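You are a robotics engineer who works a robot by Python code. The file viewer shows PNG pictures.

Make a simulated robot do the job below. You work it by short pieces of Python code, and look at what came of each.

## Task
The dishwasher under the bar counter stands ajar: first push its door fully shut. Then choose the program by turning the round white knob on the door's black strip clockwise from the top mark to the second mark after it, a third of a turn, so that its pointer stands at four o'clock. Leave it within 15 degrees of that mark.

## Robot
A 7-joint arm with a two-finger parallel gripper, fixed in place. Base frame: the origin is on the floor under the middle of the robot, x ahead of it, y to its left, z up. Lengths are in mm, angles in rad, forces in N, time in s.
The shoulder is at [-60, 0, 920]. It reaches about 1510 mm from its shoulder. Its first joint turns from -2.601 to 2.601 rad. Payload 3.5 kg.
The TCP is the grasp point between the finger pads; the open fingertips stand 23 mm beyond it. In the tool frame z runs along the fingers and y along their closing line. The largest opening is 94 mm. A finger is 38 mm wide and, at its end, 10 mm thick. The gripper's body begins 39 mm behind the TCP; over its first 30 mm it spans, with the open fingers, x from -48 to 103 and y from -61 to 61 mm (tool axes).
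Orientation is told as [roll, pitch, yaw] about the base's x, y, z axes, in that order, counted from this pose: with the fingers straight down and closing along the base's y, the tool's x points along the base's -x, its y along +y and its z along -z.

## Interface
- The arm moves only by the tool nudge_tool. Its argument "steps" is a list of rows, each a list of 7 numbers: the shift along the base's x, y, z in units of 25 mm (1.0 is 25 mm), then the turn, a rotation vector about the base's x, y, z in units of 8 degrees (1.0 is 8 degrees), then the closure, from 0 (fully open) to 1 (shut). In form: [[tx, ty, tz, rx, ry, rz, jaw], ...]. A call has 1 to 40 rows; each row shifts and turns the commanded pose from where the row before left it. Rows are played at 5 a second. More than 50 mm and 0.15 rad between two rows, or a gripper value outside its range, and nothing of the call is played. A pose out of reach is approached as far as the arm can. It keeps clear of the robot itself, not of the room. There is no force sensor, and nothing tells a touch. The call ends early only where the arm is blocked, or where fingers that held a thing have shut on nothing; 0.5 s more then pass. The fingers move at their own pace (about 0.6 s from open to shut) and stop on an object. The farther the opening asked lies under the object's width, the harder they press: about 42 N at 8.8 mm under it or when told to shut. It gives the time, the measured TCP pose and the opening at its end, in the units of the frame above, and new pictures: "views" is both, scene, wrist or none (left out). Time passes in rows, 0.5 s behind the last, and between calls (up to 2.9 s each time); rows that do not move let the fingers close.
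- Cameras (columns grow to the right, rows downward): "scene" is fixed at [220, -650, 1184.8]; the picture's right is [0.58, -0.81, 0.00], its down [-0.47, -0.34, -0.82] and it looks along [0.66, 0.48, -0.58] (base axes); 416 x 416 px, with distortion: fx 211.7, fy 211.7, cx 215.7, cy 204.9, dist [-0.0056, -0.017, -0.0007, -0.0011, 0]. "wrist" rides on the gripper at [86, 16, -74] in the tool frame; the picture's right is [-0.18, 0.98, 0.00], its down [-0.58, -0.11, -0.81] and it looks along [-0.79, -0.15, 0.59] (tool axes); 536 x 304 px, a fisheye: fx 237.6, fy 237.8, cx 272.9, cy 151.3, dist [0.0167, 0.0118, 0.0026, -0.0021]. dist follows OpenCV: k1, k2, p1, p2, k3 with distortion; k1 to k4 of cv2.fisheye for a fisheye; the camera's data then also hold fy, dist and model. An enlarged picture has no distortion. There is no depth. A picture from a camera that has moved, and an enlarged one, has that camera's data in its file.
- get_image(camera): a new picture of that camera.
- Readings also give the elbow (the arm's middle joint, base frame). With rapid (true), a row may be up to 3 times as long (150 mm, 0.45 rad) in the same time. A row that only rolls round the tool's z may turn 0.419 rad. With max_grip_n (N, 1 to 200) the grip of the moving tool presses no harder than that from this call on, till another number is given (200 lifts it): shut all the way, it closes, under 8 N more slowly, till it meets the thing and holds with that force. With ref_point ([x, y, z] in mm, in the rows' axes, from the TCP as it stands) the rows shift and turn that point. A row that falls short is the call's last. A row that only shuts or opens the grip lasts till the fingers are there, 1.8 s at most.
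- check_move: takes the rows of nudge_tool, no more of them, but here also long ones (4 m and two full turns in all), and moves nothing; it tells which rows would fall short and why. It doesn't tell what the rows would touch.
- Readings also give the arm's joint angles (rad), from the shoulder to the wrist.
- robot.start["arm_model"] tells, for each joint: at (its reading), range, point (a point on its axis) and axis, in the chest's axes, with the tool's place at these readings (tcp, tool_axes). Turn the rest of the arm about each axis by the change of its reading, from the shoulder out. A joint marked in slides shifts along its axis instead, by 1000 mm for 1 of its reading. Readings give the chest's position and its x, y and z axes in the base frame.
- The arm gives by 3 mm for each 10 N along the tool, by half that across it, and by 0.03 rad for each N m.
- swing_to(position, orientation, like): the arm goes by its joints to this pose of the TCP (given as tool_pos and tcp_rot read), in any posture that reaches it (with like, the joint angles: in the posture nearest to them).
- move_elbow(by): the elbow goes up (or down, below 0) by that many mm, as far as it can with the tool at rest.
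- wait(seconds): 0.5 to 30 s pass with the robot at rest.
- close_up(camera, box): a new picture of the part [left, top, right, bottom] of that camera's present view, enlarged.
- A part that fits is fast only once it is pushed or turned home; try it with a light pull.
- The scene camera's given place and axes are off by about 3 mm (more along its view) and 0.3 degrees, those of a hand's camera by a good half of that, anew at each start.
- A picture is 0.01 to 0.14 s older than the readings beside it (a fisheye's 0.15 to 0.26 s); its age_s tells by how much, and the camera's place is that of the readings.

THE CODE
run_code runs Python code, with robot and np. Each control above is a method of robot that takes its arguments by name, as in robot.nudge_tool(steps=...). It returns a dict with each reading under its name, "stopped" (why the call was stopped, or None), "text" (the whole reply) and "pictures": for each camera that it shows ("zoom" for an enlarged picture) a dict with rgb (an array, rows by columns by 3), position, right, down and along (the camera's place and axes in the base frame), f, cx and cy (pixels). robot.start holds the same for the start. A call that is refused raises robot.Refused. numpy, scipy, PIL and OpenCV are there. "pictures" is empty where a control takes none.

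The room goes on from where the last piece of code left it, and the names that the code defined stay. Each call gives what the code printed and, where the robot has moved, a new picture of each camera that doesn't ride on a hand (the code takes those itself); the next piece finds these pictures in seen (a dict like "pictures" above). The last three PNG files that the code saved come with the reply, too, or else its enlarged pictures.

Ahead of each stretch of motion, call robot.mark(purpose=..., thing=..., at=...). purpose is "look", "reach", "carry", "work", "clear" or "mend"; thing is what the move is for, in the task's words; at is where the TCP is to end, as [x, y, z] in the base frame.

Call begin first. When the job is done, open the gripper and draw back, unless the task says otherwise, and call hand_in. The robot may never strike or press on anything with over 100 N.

Request:
begin()

```text
The code runs in /workdir/runs/start0.
clock: 0.0
tool_pos: [793.8, 262.0, 914.4]
tcp_rot: [0.0, 0.001, 0.001]
width: 94.0
joint angles: [-0.297, 1.756, 0.176, 0.194, 0.0, -1.756, 0.297]
elbow: [698.4, 231.6, 1069.6]
chest position: [-59.8, 0.3, 918.2]
chest axes: [[1.0, -0.0002, 0.0002], [0.0002, 1.0, -0.0006], [-0.0002, 0.0006, 1.0]]
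at 0 s; pictures: scene
```

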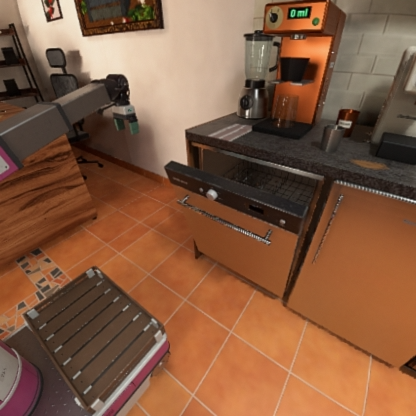

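```python
import json
print({k:v for k,v in robot.start.items() if k not in('pictures','text')})
print(robot.start['text'])
from PIL import Image
r=robot.get_image(camera='wrist')
p=r['pictures']['wrist']; print({k:v for k,v in p.items() if k!='rgb'})
Image.fromarray(p['rgb']).save('w0.png'); w0=p
r=robot.close_up(camera='scene',box=[150,130,340,320])
p=r['pictures']['zoom']; print({k:v for k,v in p.items() if k!='rgb'}, p['rgb'].shape)
Image.fromarray(p['rgb']).save('z0.png'); z0=p
r=robot.close_up(camera='scene',box=[180,160,250,230])
p=r['pictures']['zoom']; print({k:v for k,v in p.items() if k!='rgb'}, p['rgb'].shape)
Image.fromarray(p['rgb']).save('z1.png'); z1=p
s0=robot.start['pictures']['scene']; print({k:v for k,v in s0.items() if k!='rgb'})
```

```text
{'stopped': None, 'clock': 0.0, 'tool_pos': [793.8, 262.0, 914.4], 'tcp_rot': [0.0, 0.001, 0.001], 'width': 94.0, 'joint angles': [-0.297, 1.756, 0.176, 0.194, 0.0, -1.756, 0.297], 'elbow': [698.4, 231.6, 1069.6], 'chest position': [-59.8, 0.3, 918.2], 'chest axes': [[1.0, -0.0002, 0.0002], [0.0002, 1.0, -0.0006], [-0.0002, 0.0006, 1.0]], 'arm_model': {'at': [-0.29636, 1.7558, 0.17575, 0.19303, 0.0, -1.75563, 0.29636], 'range': [[-2.56563, 2.56563], [0.66323, 2.40855], [0.0, 0.40143], [0.0, 0.40143], [-2.86234, 2.86234], [-2.00713, 2.00713], [-3.00197, 3.00197]], 'point': [[0.1, -0.5, -129.1], [0.2, -0.6, 0.9], [560.2, 170.3, 110.5], [760.5, 231.4, 149.6], [760.5, 231.4, 149.6], [854.5, 260.1, 168.0], [854.5, 260.1, 103.0]], 'axis': [[-0.0002, 0.0006, -1.0], [0.292, -0.9564, -0.0006], [0.9402, 0.2869, 0.1839], [0.9402, 0.2869, 0.1839], [0.9402, 0.2869, 0.1839], [0.2919, -0.9564, -0.0006], [-0.0001, 0.0006, -1.0]], 'slides': [False, False, True, True, False, False, False], 'tcp': [854.5, 260.2, -4.0], 'tool_axes':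 [[-1.0, 0.0002, 0.0001], [0.0002, 1.0, 0.0006], [-0.0001, 0.0006, -1.0]]}}
clock: 0.0
tool_pos: [793.8, 262.0, 914.4]
tcp_rot: [0.0, 0.001, 0.001]
width: 94.0
joint angles: [-0.297, 1.756, 0.176, 0.194, 0.0, -1.756, 0.297]
elbow: [698.4, 231.6, 1069.6]
chest position: [-59.8, 0.3, 918.2]
chest axes: [[1.0, -0.0002, 0.0002], [0.0002, 1.0, -0.0006], [-0.0002, 0.0006, 1.0]]
{'position': array([707. , 278. , 987.7]), 'right': array([ 1.840e-01,  9.829e-01, -1.000e-04]), 'down': array([ 0.5809, -0.1086,  0.8067]), 'along': array([ 0.7929, -0.1485, -0.5909]), 'f': 237.6, 'cx': 272.9, 'cy': 151.3, 'fy': 237.8, 'dist': array([ 0.0167,  0.0118,  0.0026, -0.0021]), 'model': 'fisheye', 'age_s': 0.173}
{'position': array([ 220. , -650. , 1184.8]), 'right': array([ 0.5839, -0.8118,  0.    ]), 'down': array([-0.4692, -0.3374, -0.8161]), 'along': array([ 0.6625,  0.4765, -0.5779]), 'f': 458.4, 'cx': 142.7, 'cy': 163.1, 'age_s': 0.1} (416, 416, 3)
{'position': array([ 220. , -650. , 1184.8]), 'right': array([ 0.5839, -0.8118,  0.    ]), 'down': array([-0.4692, -0.3374, -0.8161]), 'along': array([ 0.6625,  0.4765, -0.5779]), 'f': 1258.2, 'cx': 212.0, 'cy': 266.6, 'age_s': 0.1} (416, 416, 3)
{'position': array([ 220. , -650. , 1184.8]), 'right': array([ 0.5839, -0.8118,  0.    ]), 'down': array([-0.4692, -0.3374, -0.8161]), 'along': array([ 0.6625,  0.4765, -0.5779]), 'f': 211.7, 'cx': 215.7, 'cy': 204.9, 'fy': 211.7, 'dist': array([-0.0056, -0.017 , -0.0007, -0.0011,  0.    ]), 'model': 'radial', 'age_s': 0.1}
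at 0 s; pictures: w0.png, z0.png, z1.png
```

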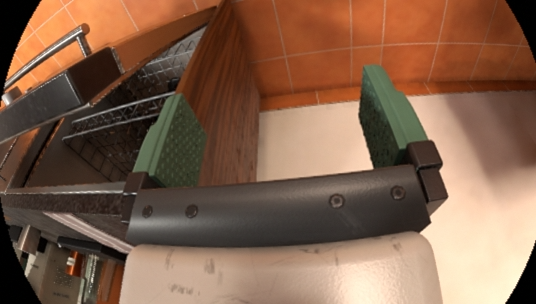

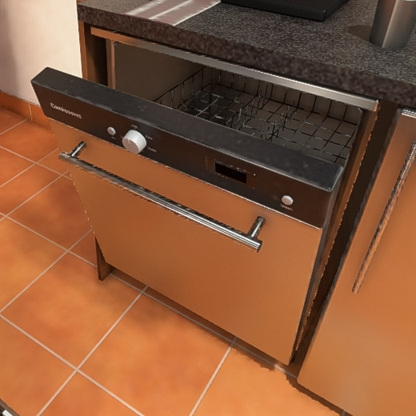

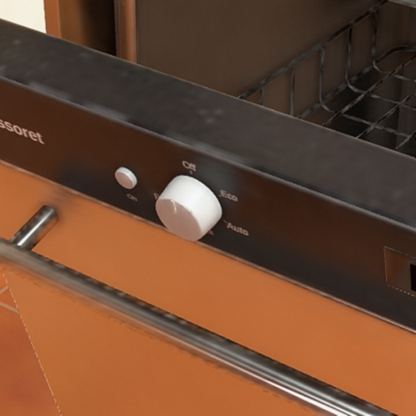

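```python
import cv2
def zoom(cam,box,name=None,up=2):
    p=robot.close_up(camera=cam,box=box)['pictures']['zoom']
    if name:
        im=Image.fromarray(p['rgb']); im=im.resize((im.width*up,im.height*up),Image.BICUBIC); im.save(name)
    p['up']=up
    return p
def ray(p,u,v,up=None):
    up=up or p.get('up',1)
    u=(u+0.5)/up-0.5; v=(v+0.5)/up-0.5
    K=np.array([[p['f'],0,p['cx']],[0,p.get('fy',p['f']),p['cy']],[0,0,1.]])
    pt=np.array([[[u,v]]],float)
    if p.get('model')=='fisheye': x,y=cv2.fisheye.undistortPoints(pt,K,np.array(p['dist'],float))[0,0]
    elif p.get('model')=='radial': x,y=cv2.undistortPoints(pt,K,np.array(p['dist'],float))[0,0]
    else: x,y=(u-p['cx'])/p['f'],(v-p['cy'])/p['f']
    d=np.array(p['right'])*x+np.array(p['down'])*y+np.array(p['along'])
    return np.array(p['position'],float),d/np.linalg.norm(d)
def onplane(r,n,c):
    o,d=r; n=np.array(n,float); return o+d*(c-o@n)/(d@n)
def tri(*rs):
    A=0;b=0
    for o,d in rs:
        M=np.eye(3)-np.outer(d,d); A=A+M; b=b+M@o
    X=np.linalg.solve(A,b)
    return X,[np.linalg.norm(np.cross(X-o,d)) for o,d in rs]
def proj(p,X,up=None):
    up=up or p.get('up',1)
    d=np.array(X,float)-p['position']; c=np.array([d@p['right'],d@p['down'],d@p['along']])
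    K=np.array([[p['f'],0,p['cx']],[0,p.get('fy',p['f']),p['cy']],[0,0,1.]])
    if p.get('model')=='fisheye': uv=cv2.fisheye.projectPoints(c.reshape(1,1,3),np.zeros(3),np.zeros(3),K,np.array(p['dist'],float))[0][0,0]
    elif p.get('model')=='radial': uv=cv2.projectPoints(c.reshape(1,1,3),np.zeros(3),np.zeros(3),K,np.array(p['dist'],float))[0][0,0]
    else: uv=np.array([p['f']*c[0]/c[2]+p['cx'],p['f']*c[1]/c[2]+p['cy']])
    return (uv+0.5)*up-0.5
np.set_printoptions(precision=2,suppress=True)
za=zoom('scene',[155,120,235,200],'za.png')
zb=zoom('scene',[255,160,345,250],'zb.png')
zw=zoom('wrist',[0,10,170,180],'zw.png')
print(zw['rgb'].shape,{k:v for k,v in zw.items() if k!='rgb'})
```

```text
(536, 536, 3) {'position': array([707. , 278. , 987.7]), 'right': array([ 0.18,  0.98, -0.  ]), 'down': array([ 0.58, -0.11,  0.81]), 'along': array([ 0.79, -0.15, -0.59]), 'f': 227.5, 'cx': 487.7, 'cy': 487.7, 'age_s': 0.173, 'up': 2}
at 0 s; pictures: za.png, zb.png, zw.png
```

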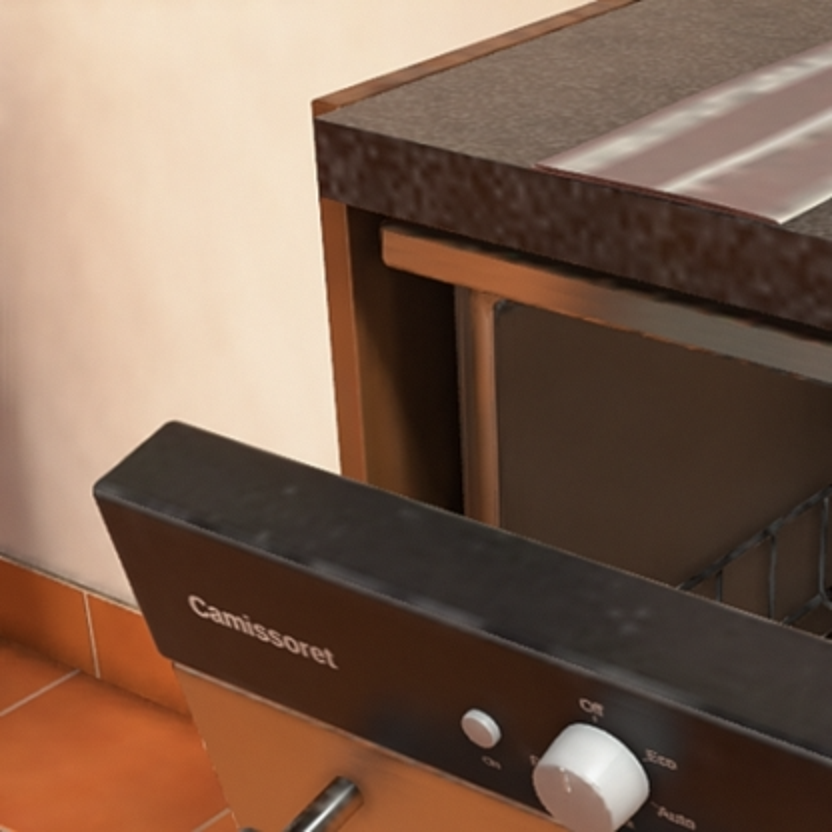

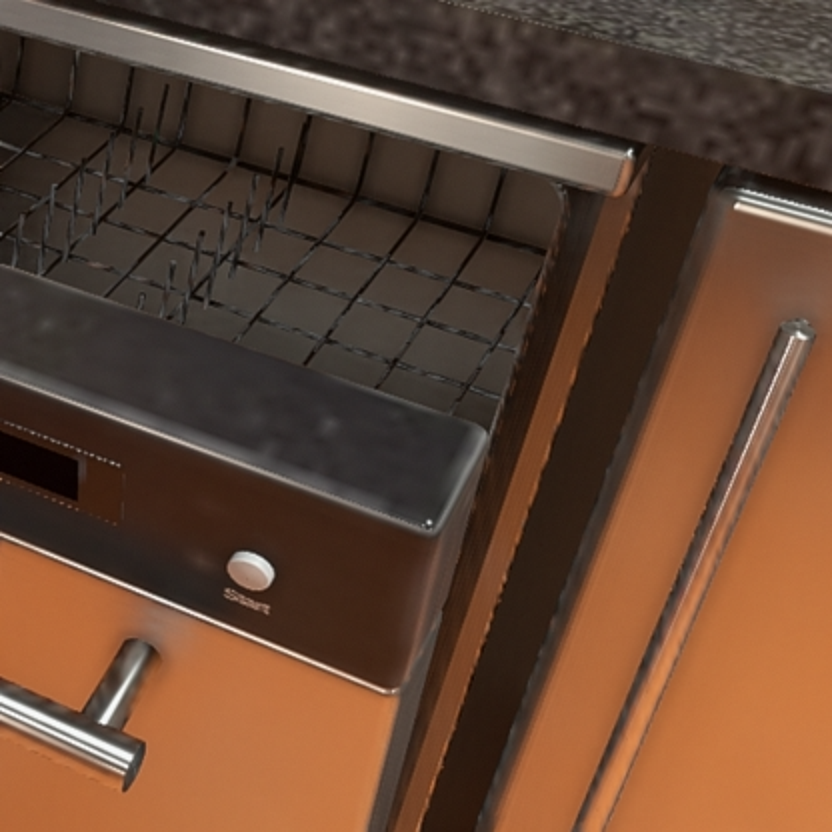

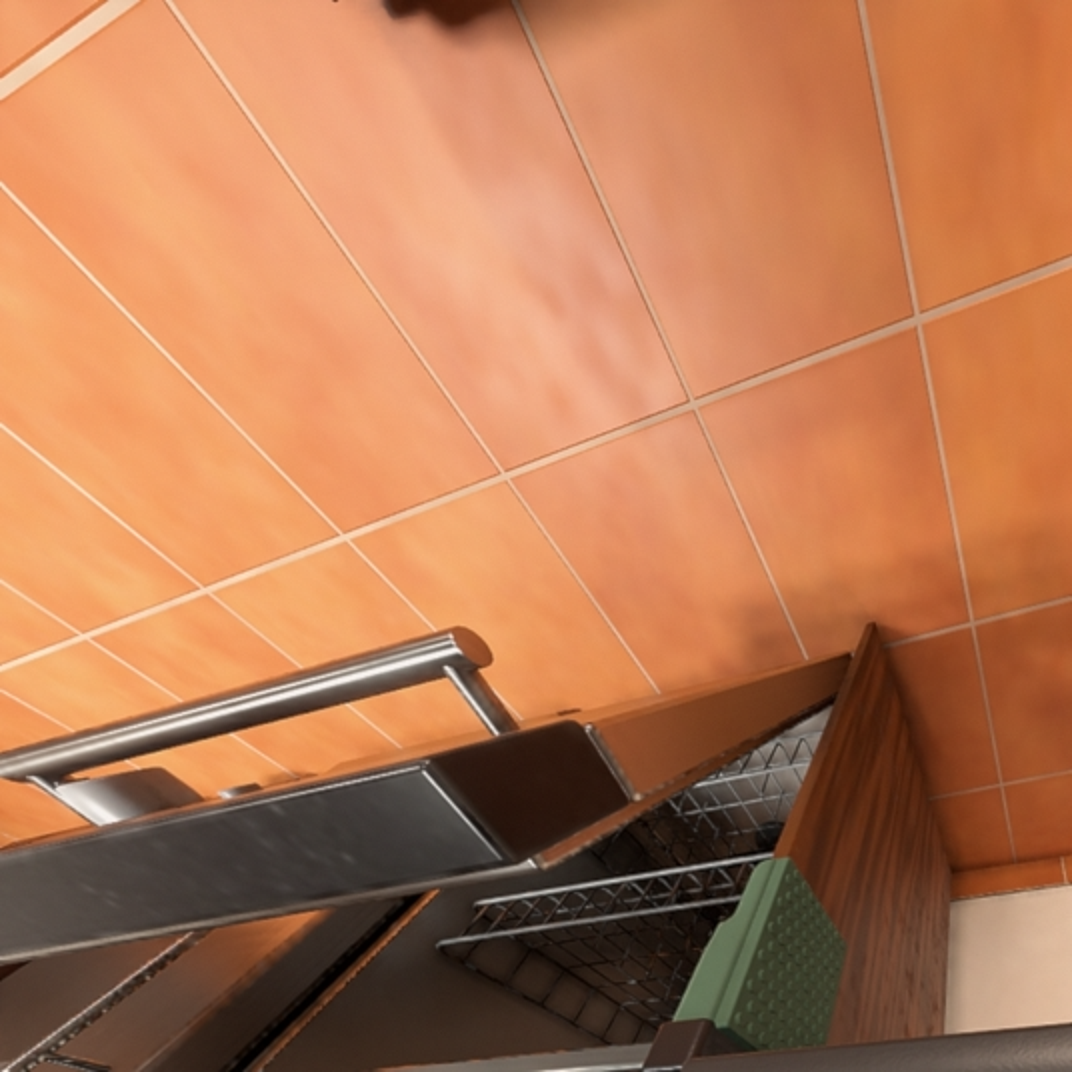

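```python
A=tri(ray(za,95,490),ray(zw,428,764));print('front top left',A)
B=tri(ray(za,172,421),ray(zw,507,862));print('back top left',B)
C=tri(ray(za,168,660),ray(zw,588,724));print('strip bottom left',C)
print('panel foot',onplane(ray(zw,872,624),[0,0,1],0), onplane(ray(z0,101,281),[0,0,1],0))
print('tiles',[onplane(ray(zw,*q),[0,0,1],0) for q in [(918,319),(693,404),(505,475),(343,538),(205,590),(83,637),(972,623)]])
print('front top right',onplane(ray(zb,436,533),[0,0,1],A[0][2]))
print('back top right',onplane(ray(zb,488,428),[0,0,1],B[0][2]))
print('strip bot right',onplane(ray(zb,397,695),[0,0,1],C[0][2]))
zc=zoom('scene',[170,190,250,270],'zc.png')
zd=zoom('scene',[240,230,330,320],'zd.png')
zw2=zoom('wrist',[0,130,170,300],'zw2.png')
```

```text
front top left (array([768.48,  17.72, 791.85]), [np.float64(0.5570363056963878), np.float64(0.557036305696564)])
back top left (array([813.3 ,  16.57, 806.07]), [np.float64(1.2820574261468591), np.float64(1.282057426146658)])
strip bottom left (array([795.47,  19.11, 698.5 ]), [np.float64(0.8594956355883727), np.float64(0.8594956355887431)])
panel foot [952.23  43.06   0.  ] [954.98  47.18   0.  ]
tiles [array([668.08, 212.29,   0.  ]), array([ 675.21, -105.51,    0.  ]), array([ 682.27, -420.72,    0.  ]), array([ 691.03, -741.52,    0.  ]), array([  698.07, -1055.83,     0.  ]), array([  706.29, -1376.9 ,     0.  ]), array([983.66, 218.98,   0.  ])]
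front top right [ 767.06 -573.31  791.85]
back top right [ 813.99 -572.75  806.07]
strip bot right [ 794.88 -572.71  698.5 ]
at 0 s; pictures: zc.png, zd.png, zw2.png
```

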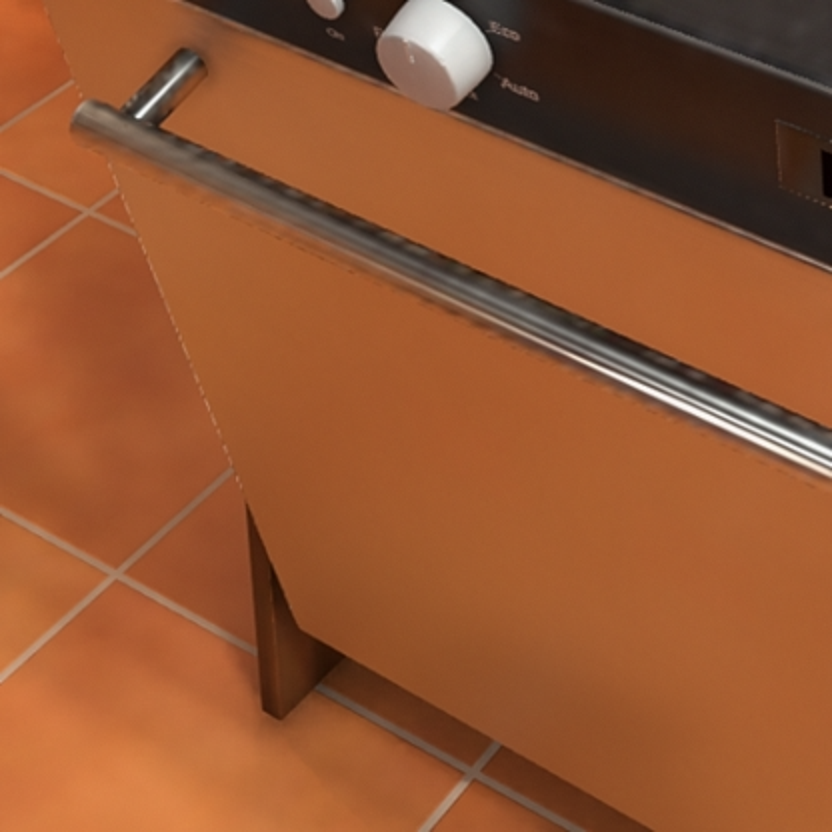

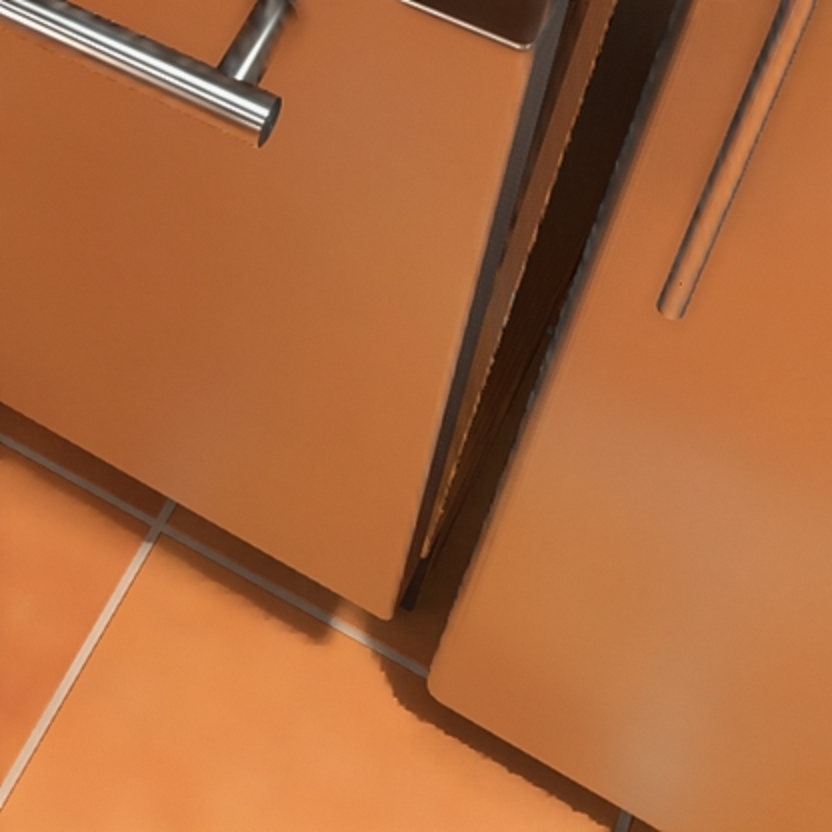

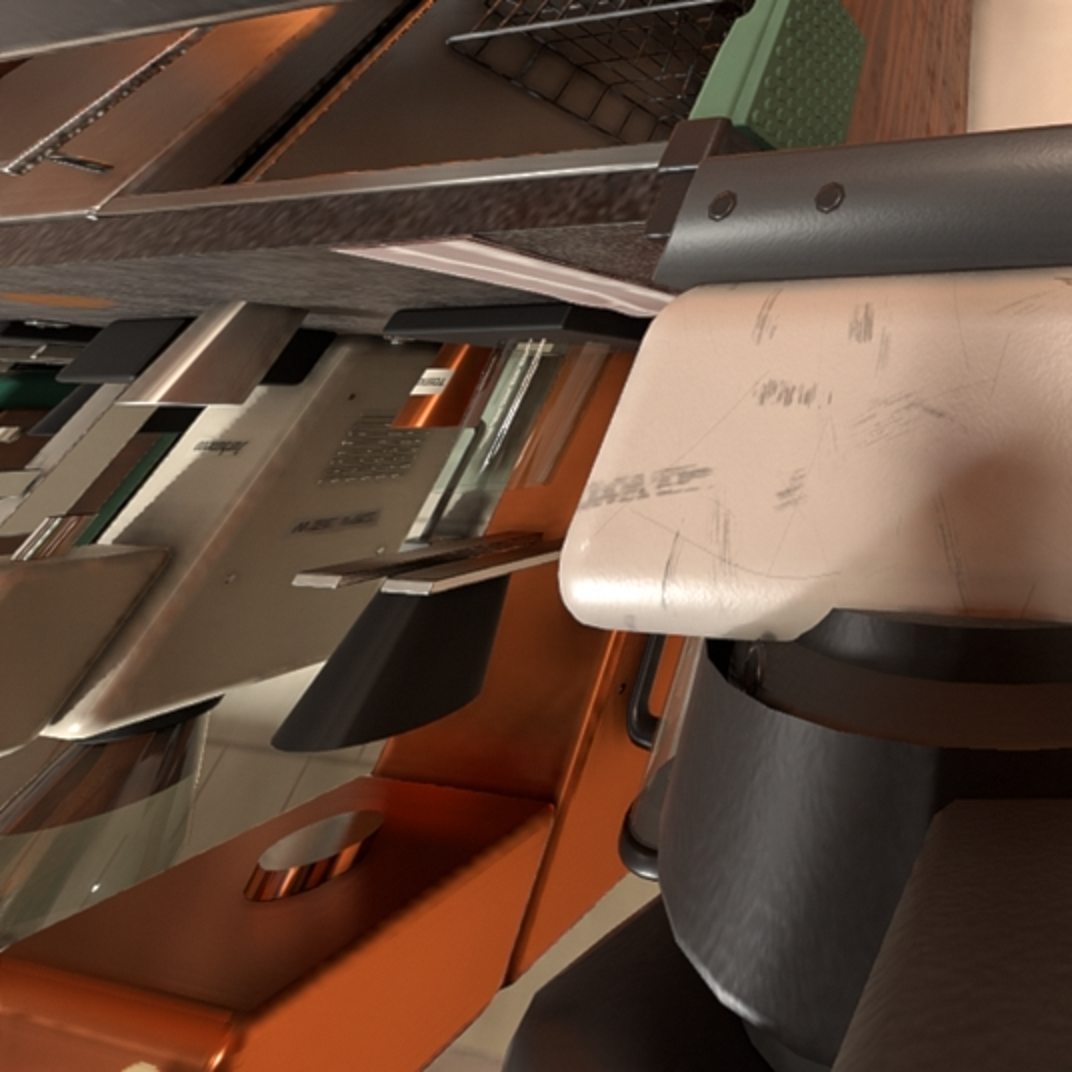

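```python
Z=[0,0,1]
print('tiles scene',[onplane(r_,Z,0) for r_ in [ray(zc,115,574),ray(zc,472,771),ray(zd,158,524),ray(zc,88,211),ray(zd,425,673)]])
print('foot',onplane(ray(zc,263,709),Z,0),onplane(ray(zc,280,718),Z,0))
Y=[0,1,0]
print('door bottom left',onplane(ray(zc,300,627),Y,19), tri(ray(zc,300,627),ray(zw,849,654)))
print('door bottom right',onplane(ray(zd,390,620),Y,-573))
print('tub top bar right end', tri(ray(zb,629,153),ray(zw2,93,215)),onplane(ray(zb,629,153),Y,-573), onplane(ray(zb,615,195),Y,-573))
print('tub top bar left end', onplane(ray(za,383,226),Y,19), onplane(ray(za,383,264),Y,19))
print('counter corner',onplane(ray(za,313,102),Y,47),onplane(ray(za,321,199),Y,47))
print('handle left end', tri(ray(zc,82,122),ray(zw,472,647)))
print('handle post base', tri(ray(zc,192,63),ray(zw,512,733)))
print('button', tri(ray(za,478,729),ray(zw,238,789)))
print('knob face', tri(ray(za,573,794),ray(zw,110,777)))
print('towel corner', tri(ray(za,537,166),ray(zw2,470,237)))
```

```text
tiles scene [array([991.06, 230.69,   0.  ]), array([998.67, -87.36,   0.  ]), array([1005.32, -405.57,    0.  ]), array([1303.93,  559.09,    0.  ]), array([1008.77, -592.74,    0.  ])]
foot [957.6   60.32   0.  ] [958.37  45.76   0.  ]
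door bottom left [955.32  19.   109.82] (array([955.3 ,  17.72, 111.61]), [np.float64(1.097143551151723), np.float64(1.097143551151702)])
door bottom right [ 921.27 -573.    159.77]
tub top bar right end (array([ 955.8 , -572.51,  848.23]), [np.float64(0.704444885691692), np.float64(0.704444885691953)]) [ 951.64 -573.    850.91] [ 951.19 -573.    833.53]
tub top bar left end [956.97  19.   850.6 ] [955.27  19.   833.43]
counter corner [947.25  47.   903.42] [947.29  47.   860.16]
handle left end (array([755.64, -56.13, 648.96]), [np.float64(0.21464446459447595), np.float64(0.21464446459463438)])
handle post base (array([803.86, -75.2 , 659.21]), [np.float64(2.0549285889282127), np.float64(2.0549285889284534)])
button (array([ 776.07, -176.52,  741.51]), [np.float64(0.8383987562395709), np.float64(0.8383987562398456)])
knob face (array([ 757.39, -235.89,  743.12]), [np.float64(1.6981291621315273), np.float64(1.698129162131333)])
towel corner (array([930.73, -90.95, 902.49]), [np.float64(1.777578711104204), np.float64(1.7775787111041592)])
at 0 s; pictures: none, as the robot has not moved
```

```python
print('door bottom right',onplane(ray(zd,390,620),Z,111),onplane(ray(zc,300,627),Z,111))
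print('bar', onplane(ray(za,383,226),Z,850),onplane(ray(zb,629,153),Z,850),onplane(ray(za,383,264),Z,833),onplane(ray(zb,615,195),Z,833))
print('counter edge',onplane(ray(za,315,119),Z,902),onplane(ray(za,831,238),Z,902),onplane(ray(zb,440,0),Z,902),onplane(ray(zb,831,92),Z,902))
print('handle right', onplane(ray(zb,134,765),Z,649))
from scipy.spatial.transform import Rotation as Rot
R0=np.diag([-1.,1,-1])
def Rof(rpy): return Rot.from_euler('xyz',rpy).as_matrix()@R0
am=robot.start['arm_model']; chest=np.array(robot.start['chest position'])
def fk(q):
    T=np.eye(4); pts=[]
    for i in range(7):
        d=q[i]-am['at'][i]; a=np.array(am['axis'][i]); p=np.array(am['point'][i]); M=np.eye(4)
        if am['slides'][i]: M[:3,3]=a*d*1000
        else:
            R=Rot.from_rotvec(a*d).as_matrix(); M[:3,:3]=R; M[:3,3]=p-R@p
        T=T@M; pts.append(T[:3,:3]@p+T[:3,3]+chest)
    return T[:3,:3]@np.array(am['tcp'])+T[:3,3]+chest, T[:3,:3]@np.array(am['tool_axes']).T, pts
print(fk(am['at']))
zr=zoom('scene',[0,50,170,220],'zr.png')
zk=zoom('scene',[195,178,230,213],'zk.png')
zg=zoom('scene',[90,65,165,140],'zg.png')
```

```text
door bottom right [ 954.63 -569.34  111.  ] [954.51  18.27 111.  ]
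bar [958.29  20.2  850.  ] [ 953.63 -572.79  850.  ] [956.18  19.83 833.  ] [ 952.29 -572.88  833.  ]
counter edge [932.29  32.29 902.  ] [ 932.61 -230.97  902.  ] [ 924.95 -499.95  902.  ] [ 924.28 -628.43  902.  ]
handle right [ 756.49 -495.84  649.  ]
(array([794.7, 260.5, 914.2]), array([[-1.,  0., -0.],
       [ 0.,  1.,  0.],
       [ 0.,  0., -1.]]), [array([-59.7,  -0.2, 789.1]), array([-59.6,  -0.3, 919.1]), array([ 500.4,  170.6, 1028.7]), array([ 700.7,  231.7, 1067.8]), array([ 700.7,  231.7, 1067.8]), array([ 794.7,  260.4, 1086.2]), array([ 794.7,  260.4, 1021.2])])
at 0 s; pictures: zr.png, zk.png, zg.png
```

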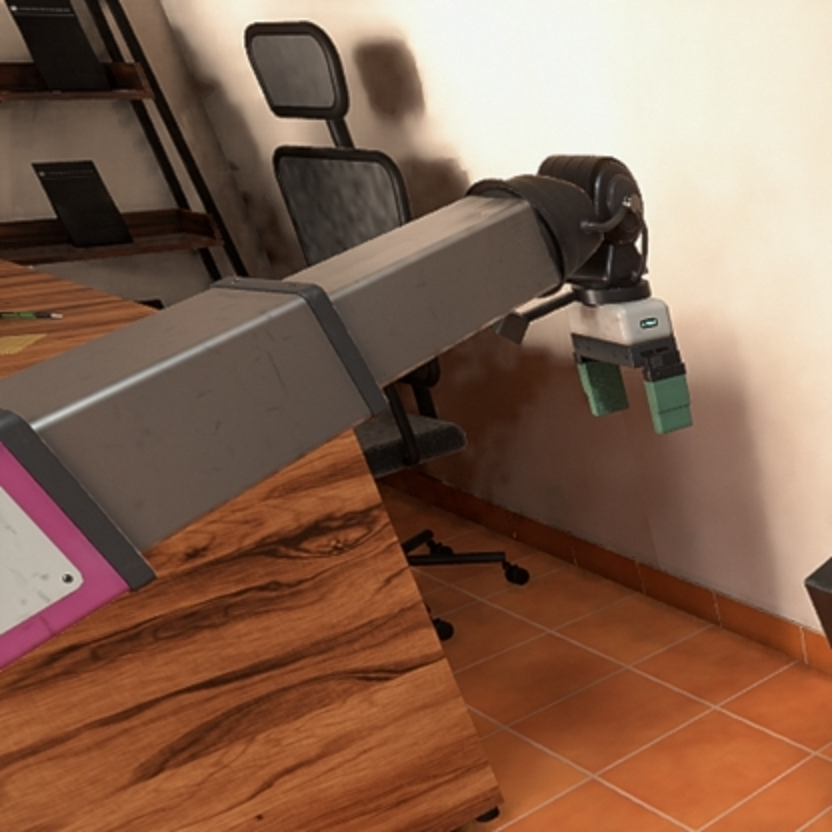

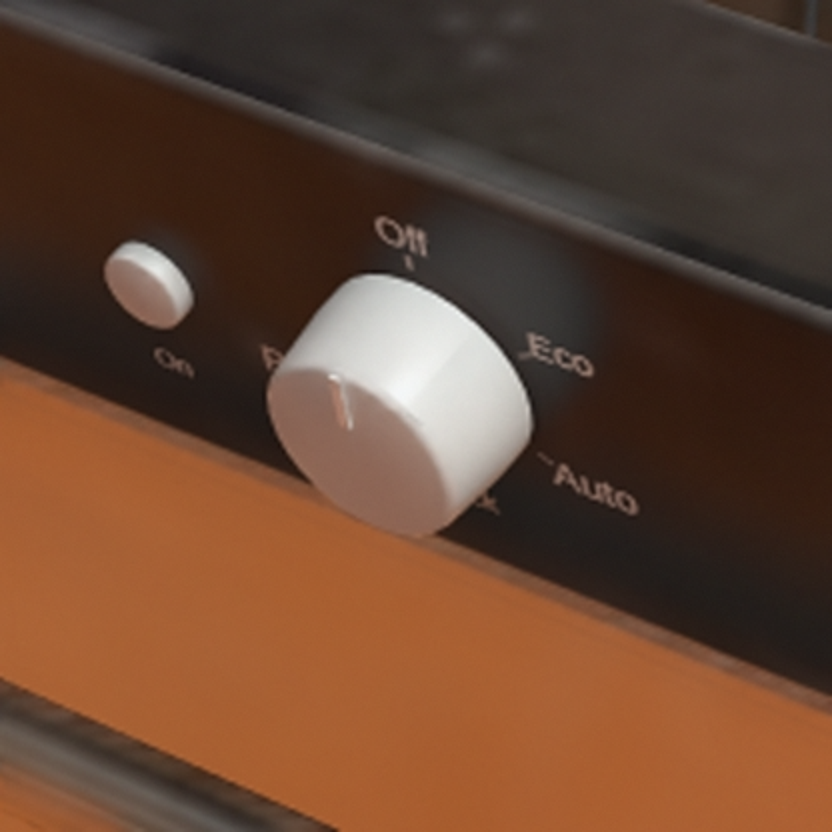

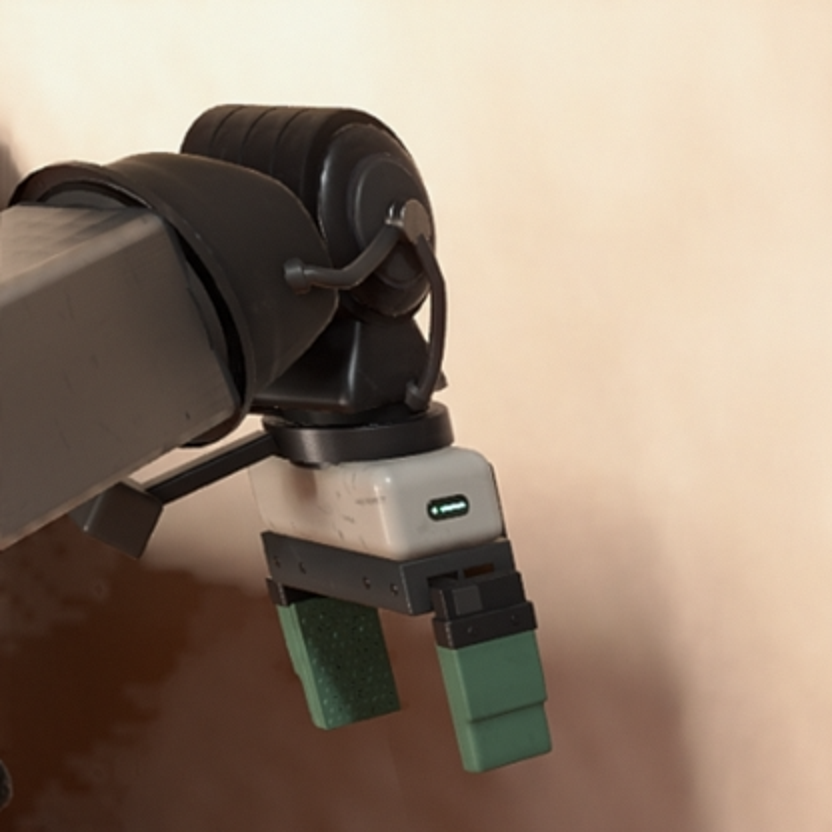

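```python
th=np.arctan2(955-768,792-111); nd=np.array([np.cos(th),0,np.sin(th)]); cd=nd@np.array([781.5,0,745])
print(np.degrees(th))
for nm,q in dict(off=(409,263),eco=(525,355),auto=(545,459)).items(): print(nm,onplane(ray(zk,*q),nd,cd))
for h in (20,24,28): print(h,onplane(ray(zk,358,452),nd,cd-h))
print('display',onplane(ray(zc,778,120),nd,cd),onplane(ray(zb,122,465),nd,cd))
def Rhand(rho): return Rot.from_euler('x',rho,degrees=True)*Rot.from_euler('y',-90,degrees=True)
cmdP=np.array(robot.start['tool_pos']); cmdR=Rot.from_euler('xyz',robot.start['tcp_rot'])
def mkrows(poses,P=None,R=None):
    P=cmdP if P is None else P; R=cmdR if R is None else R; rows=[]
    for p,r,j in poses:
        rows.append([*((np.array(p)-P)/25),*(np.degrees((r*R.inv()).as_rotvec())/8),float(j)]); P=np.array(p);R=r
    return [[float(x) for x in r] for r in rows]
def go(poses,**k):
    global cmdP,cmdR
    r=robot.nudge_tool(steps=mkrows(poses),**k)
    cmdP=np.array(poses[-1][0],float); cmdR=poses[-1][1]
    print(r['text']); print('cmd',cmdP,'err',np.array(r['tool_pos'])-cmdP,'rot err deg',np.degrees((Rot.from_euler('xyz',r['tcp_rot'])*cmdR.inv()).as_rotvec()))
    return r
def sm(t): return t*t*(3-2*t)
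def bez(cp,t):
    cp=[np.array(c,float) for c in cp]
    while len(cp)>1: cp=[a*(1-t)+b*t for a,b in zip(cp[:-1],cp[1:])]
    return cp[0]
pre=np.array([728,-320,738.])
N=24; dv=(Rhand(60)*cmdR.inv()).as_rotvec()
app=[]
for i in range(1,N+1):
    s=sm(i/N)
    app.append((bez([cmdP,[700,120,915],[630,-300,760],pre],s),Rot.from_rotvec(dv*s)*cmdR,min(1,max(0,(i-6)/10))))
rows=mkrows(app); a=np.array(rows); print(np.linalg.norm(a[:,:3],axis=1).max()*25,np.radians(np.linalg.norm(a[:,3:6],axis=1).max()*8))
import itertools
for p,r,j in app:
    w=47*(1-j)+12
    pts=np.array(list(itertools.product([-19,19],[-w,w],[23,-39]))+list(itertools.product([-48,103],[-61,61],[-39,-100])))
    W=p+(r.as_matrix()@R0@pts.T).T
    print(p,'door-plane clearance %.0f'%(cd-(W@nd)).min(),'minz %.0f maxx %.0f'%(W[:,2].min(),W[:,0].max()))
print(robot.check_move(steps=rows)['text'])
```

```text
15.354738686276184
off [ 775.32 -234.02  767.51]
eco [ 778.46 -254.67  756.09]
auto [ 784.92 -254.2   732.56]
20 [ 762.85 -232.58  737.38]
24 [ 757.49 -236.7   741.8 ]
28 [ 752.13 -240.82  746.22]
display [ 775.55 -376.12  766.66] [ 775.6  -464.17  766.48]
50.3656708307609 0.11377967963303105
[792.38 259.82 914.4 ] door-plane clearance -128 minz 891 maxx 840
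[788.29 253.3  914.26] door-plane clearance -123 minz 890 maxx 836
[781.85 242.21 913.64] door-plane clearance -115 minz 887 maxx 829
[773.41 226.14 912.09] door-plane clearance -104 minz 884 maxx 820
[763.35 204.71 909.14] door-plane clearance -90 minz 878 maxx 809
[752.12 177.66 904.39] door-plane clearance -74 minz 870 maxx 797
[740.22 145.06 897.55] door-plane clearance -58 minz 861 maxx 782
[728.16 107.31 888.52] door-plane clearance -42 minz 849 maxx 767
[716.48  65.19 877.38] door-plane clearance -25 minz 836 maxx 752
[705.73  19.84 864.39] door-plane clearance -8 minz 823 maxx 742
[696.41 -27.34 849.97] door-plane clearance 9 minz 803 maxx 733
[688.98 -74.75 834.67] door-plane clearance 25 minz 777 maxx 725
[ 683.78 -120.73  819.11] door-plane clearance 38 minz 751 maxx 719
[ 681.05 -163.72  803.92] door-plane clearance 46 minz 727 maxx 714
[ 680.87 -202.36  789.69] door-plane clearance 51 minz 706 maxx 713
[ 683.14 -235.6   776.9 ] door-plane clearance 54 minz 687 maxx 713
[ 687.61 -262.84  765.92] door-plane clearance 53 minz 671 maxx 717
[ 693.82 -283.91  756.95] door-plane clearance 50 minz 658 maxx 722
[ 701.17 -299.14  750.01] door-plane clearance 46 minz 649 maxx 728
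[ 708.93 -309.25  744.96] door-plane clearance 41 minz 642 maxx 734
[ 716.29 -315.26  741.55] door-plane clearance 35 minz 638 maxx 741
[ 722.41 -318.36  739.45] door-plane clearance 30 minz 635 maxx 746
[ 726.52 -319.67  738.34] door-plane clearance 27 minz 634 maxx 750
[ 728. -320.  738.] door-plane clearance 26 minz 634 maxx 751
every row is in reach
at 0 s; pictures: scene
```

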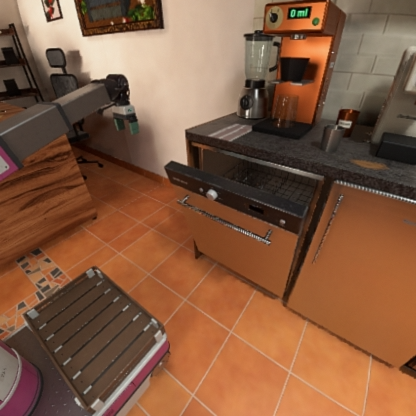

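```python
pre=np.array([735,-317,738.]); N=26; app=[]
for i in range(1,N+1):
    s=sm(i/N)
    app.append((bez([cmdP,[685,130,922],[630,-300,760],pre],s),Rot.from_rotvec(dv*s)*cmdR,min(1,max(0,(i-6)/10))))
print(robot.check_move(steps=mkrows(app))['text'])
robot.mark(purpose='reach',thing='dishwasher door',at=pre.tolist())
r=go(app,views='wrist')
w1=r['pictures']['wrist']; Image.fromarray(w1['rgb']).resize((1072,608),Image.BICUBIC).save('w1.png'); w1['up']=2
z2=zoom('scene',[150,130,320,300],'z2.png')
```

```text
every row is in reach
clock: 5.6
tool_pos: [735.9, -318.5, 738.1]
tcp_rot: [1.571, -0.521, -1.574]
width: 0.1
joint angles: [0.469, 1.318, 0.084, 0.099, 2.033, -0.527, -1.042]
elbow: [478.5, -274.7, 762.1]
joints allow a turn about the tool's z of: [4.014, -1.92]
chest position: [-60.1, -0.5, 919.0]
chest axes: [[1.0, 0.0, 0.0003], [0.0, 1.0, 0.0003], [-0.0003, -0.0003, 1.0]]
cmd [ 735. -317.  738.] err [ 0.9 -1.5  0.1] rot err deg [ 0.15 -0.01 -0.18]
at 6 s; pictures: scene, w1.png, z2.png
```

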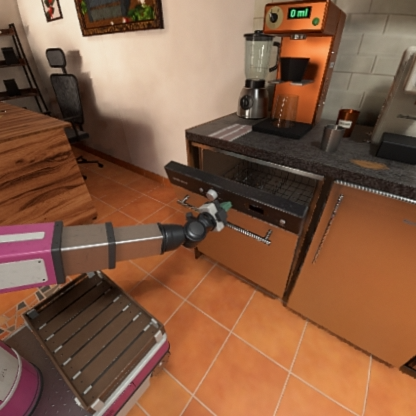

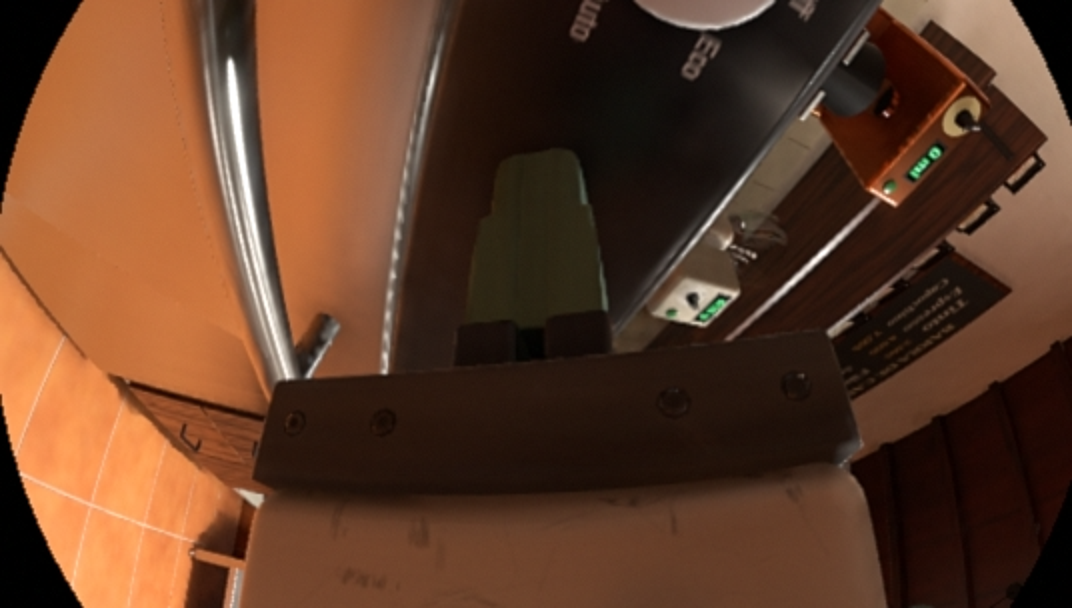

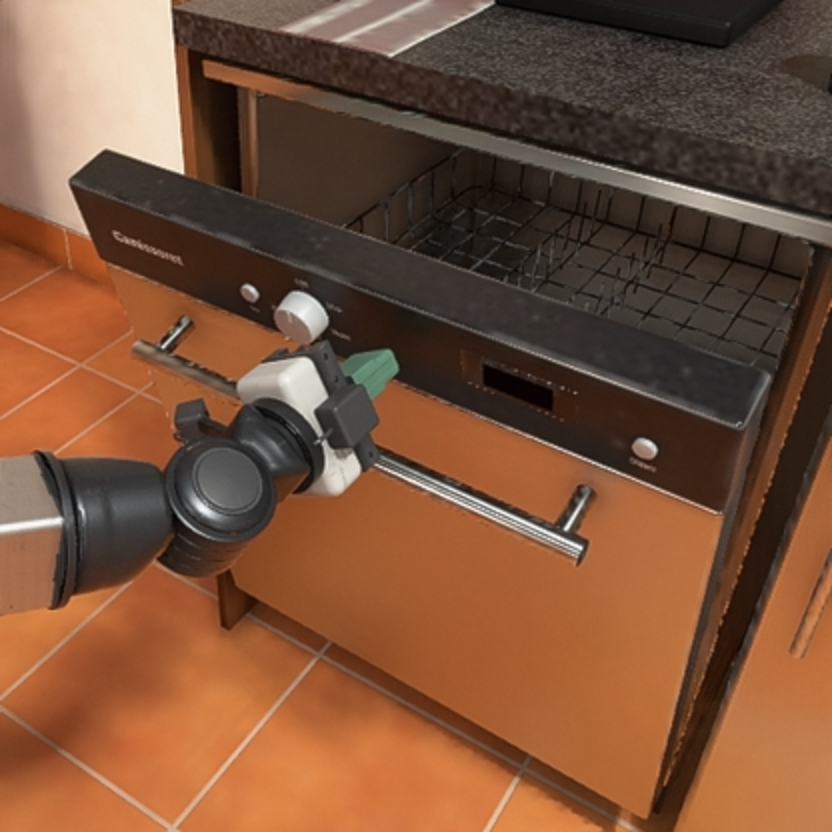

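```python
E=tri(ray(w1,702,58),ray(zk,561,356)); print('Eco',E,'off plane',E[0]@nd-cd)
assert abs(E[0]@nd-cd)<6
H=np.array([1003,0,124.])
def tcp_at(a):
    return np.array([H[0]-671*np.sin(a)-50*np.cos(a)-23,-317,H[2]+671*np.cos(a)-50*np.sin(a)-16])
a0=np.radians(17.1); a1=np.radians(-0.25); print(tcp_at(a0),tcp_at(a1))
N=20; off=cmdP-tcp_at(a0); ps=[]
for i in range(1,N+1):
    s=sm(i/N); ps.append((tcp_at(a0+(a1-a0)*s)+off*(1-s),Rhand(60),1))
print(robot.check_move(steps=mkrows(ps))['text'])
robot.mark(purpose='work',thing='dishwasher door',at=ps[-1][0].tolist())
r=go(ps,views='wrist')
w2=r['pictures']['wrist']; Image.fromarray(w2['rgb']).resize((1072,608),Image.BICUBIC).save('w2.png'); w2['up']=2
z3=zoom('scene',[170,110,350,290],'z3.png')
zb2=zoom('scene',[280,155,345,220],'zb2.png')
```

```text
Eco (array([ 771.78, -267.37,  762.85]), [np.float64(1.2537594008169124), np.float64(1.2537594008168627)]) off plane -4.652203286104623
[ 734.91 -317.    734.64] [ 932.93 -317.    779.21]
every row is in reach
clock: 9.8
tool_pos: [925.6, -319.0, 777.5]
tcp_rot: [1.569, -0.519, -1.571]
width: 0.1
joint angles: [0.372, 1.412, 0.166, 0.18, 1.951, -0.401, -0.932]
elbow: [662.1, -281.3, 794.1]
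joints allow a turn about the tool's z of: [3.84, -2.094]
chest position: [-60.6, -0.5, 918.9]
chest axes: [[1.0, -0.0002, 0.0005], [0.0002, 1.0, 0.0004], [-0.0005, -0.0004, 1.0]]
cmd [ 932.93 -317.    779.21] err [-7.33 -2.   -1.71] rot err deg [ 0.26  0.09 -0.06]
at 10 s; pictures: scene, w2.png, z3.png, zb2.png
```

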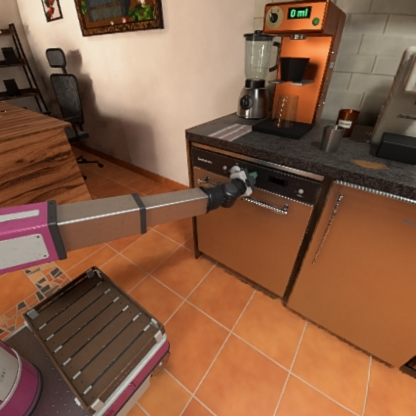

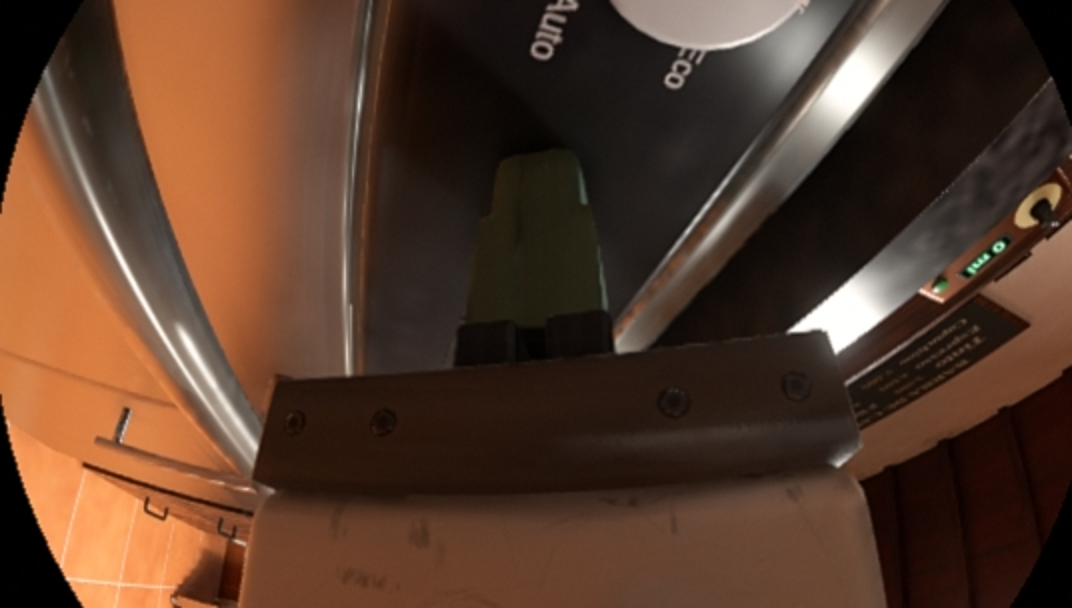

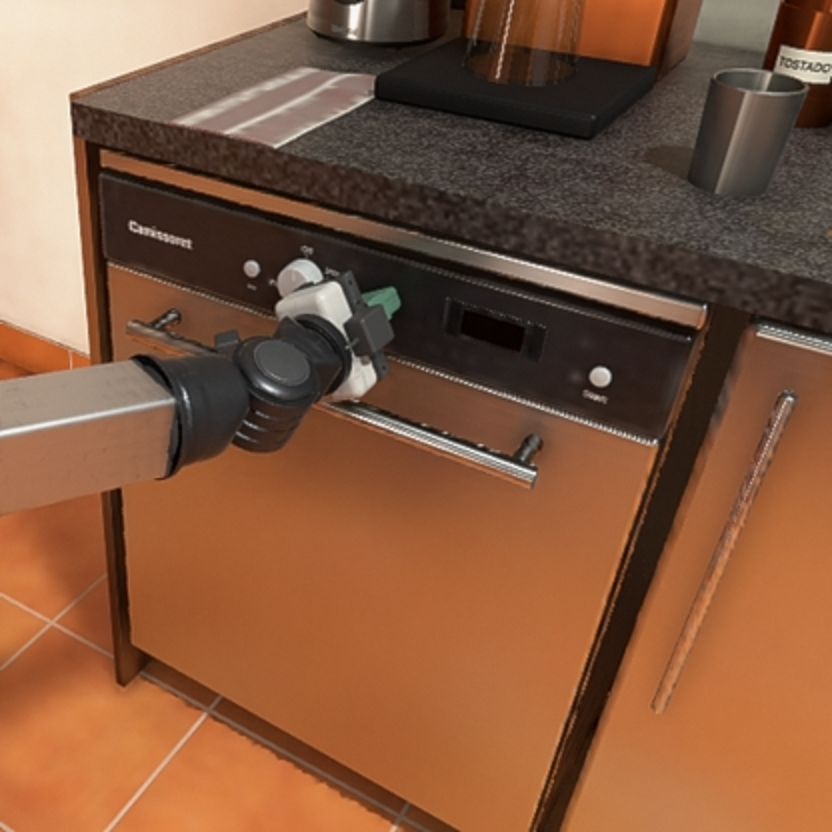

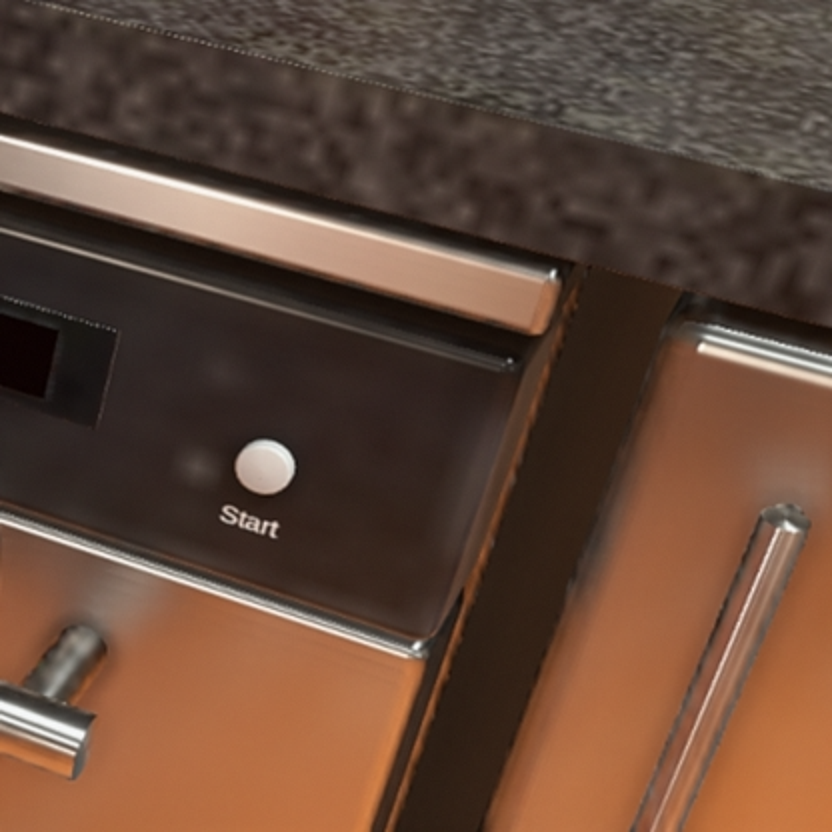

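```python
for y in (-571,-572,-573):
    print(y,'door corner before',onplane(ray(zb,428,524),Y,y),'now',onplane(ray(zb2,510,363),Y,y),'bar',onplane(ray(zb2,552,274),Y,y),'strip bottom',onplane(ray(zb2,420,648),Y,y))
print('on z 829',onplane(ray(zb2,510,363),Z,829))
za2=zoom('scene',[180,135,215,170],'za2.png')
zb3=zoom('scene',[300,165,335,200],'zb3.png')
zd2=zoom('scene',[240,230,330,320],'zd2.png')
```

```text
-571 door corner before [ 761.6  -571.    798.02] now [ 941.91 -571.    827.68] bar [ 970.21 -571.    842.52] strip bottom [ 949.17 -571.    728.95]
-572 door corner before [ 754.75 -572.    802.91] now [ 932.77 -572.    832.2 ] bar [ 960.72 -572.    846.85] strip bottom [ 939.94 -572.    734.72]
-573 door corner before [ 747.89 -573.    807.81] now [ 923.63 -573.    836.72] bar [ 951.22 -573.    851.18] strip bottom [ 930.71 -573.    740.49]
on z 829 [ 939.23 -571.29  829.  ]
at 10 s; pictures: za2.png, zb3.png, zd2.png
```

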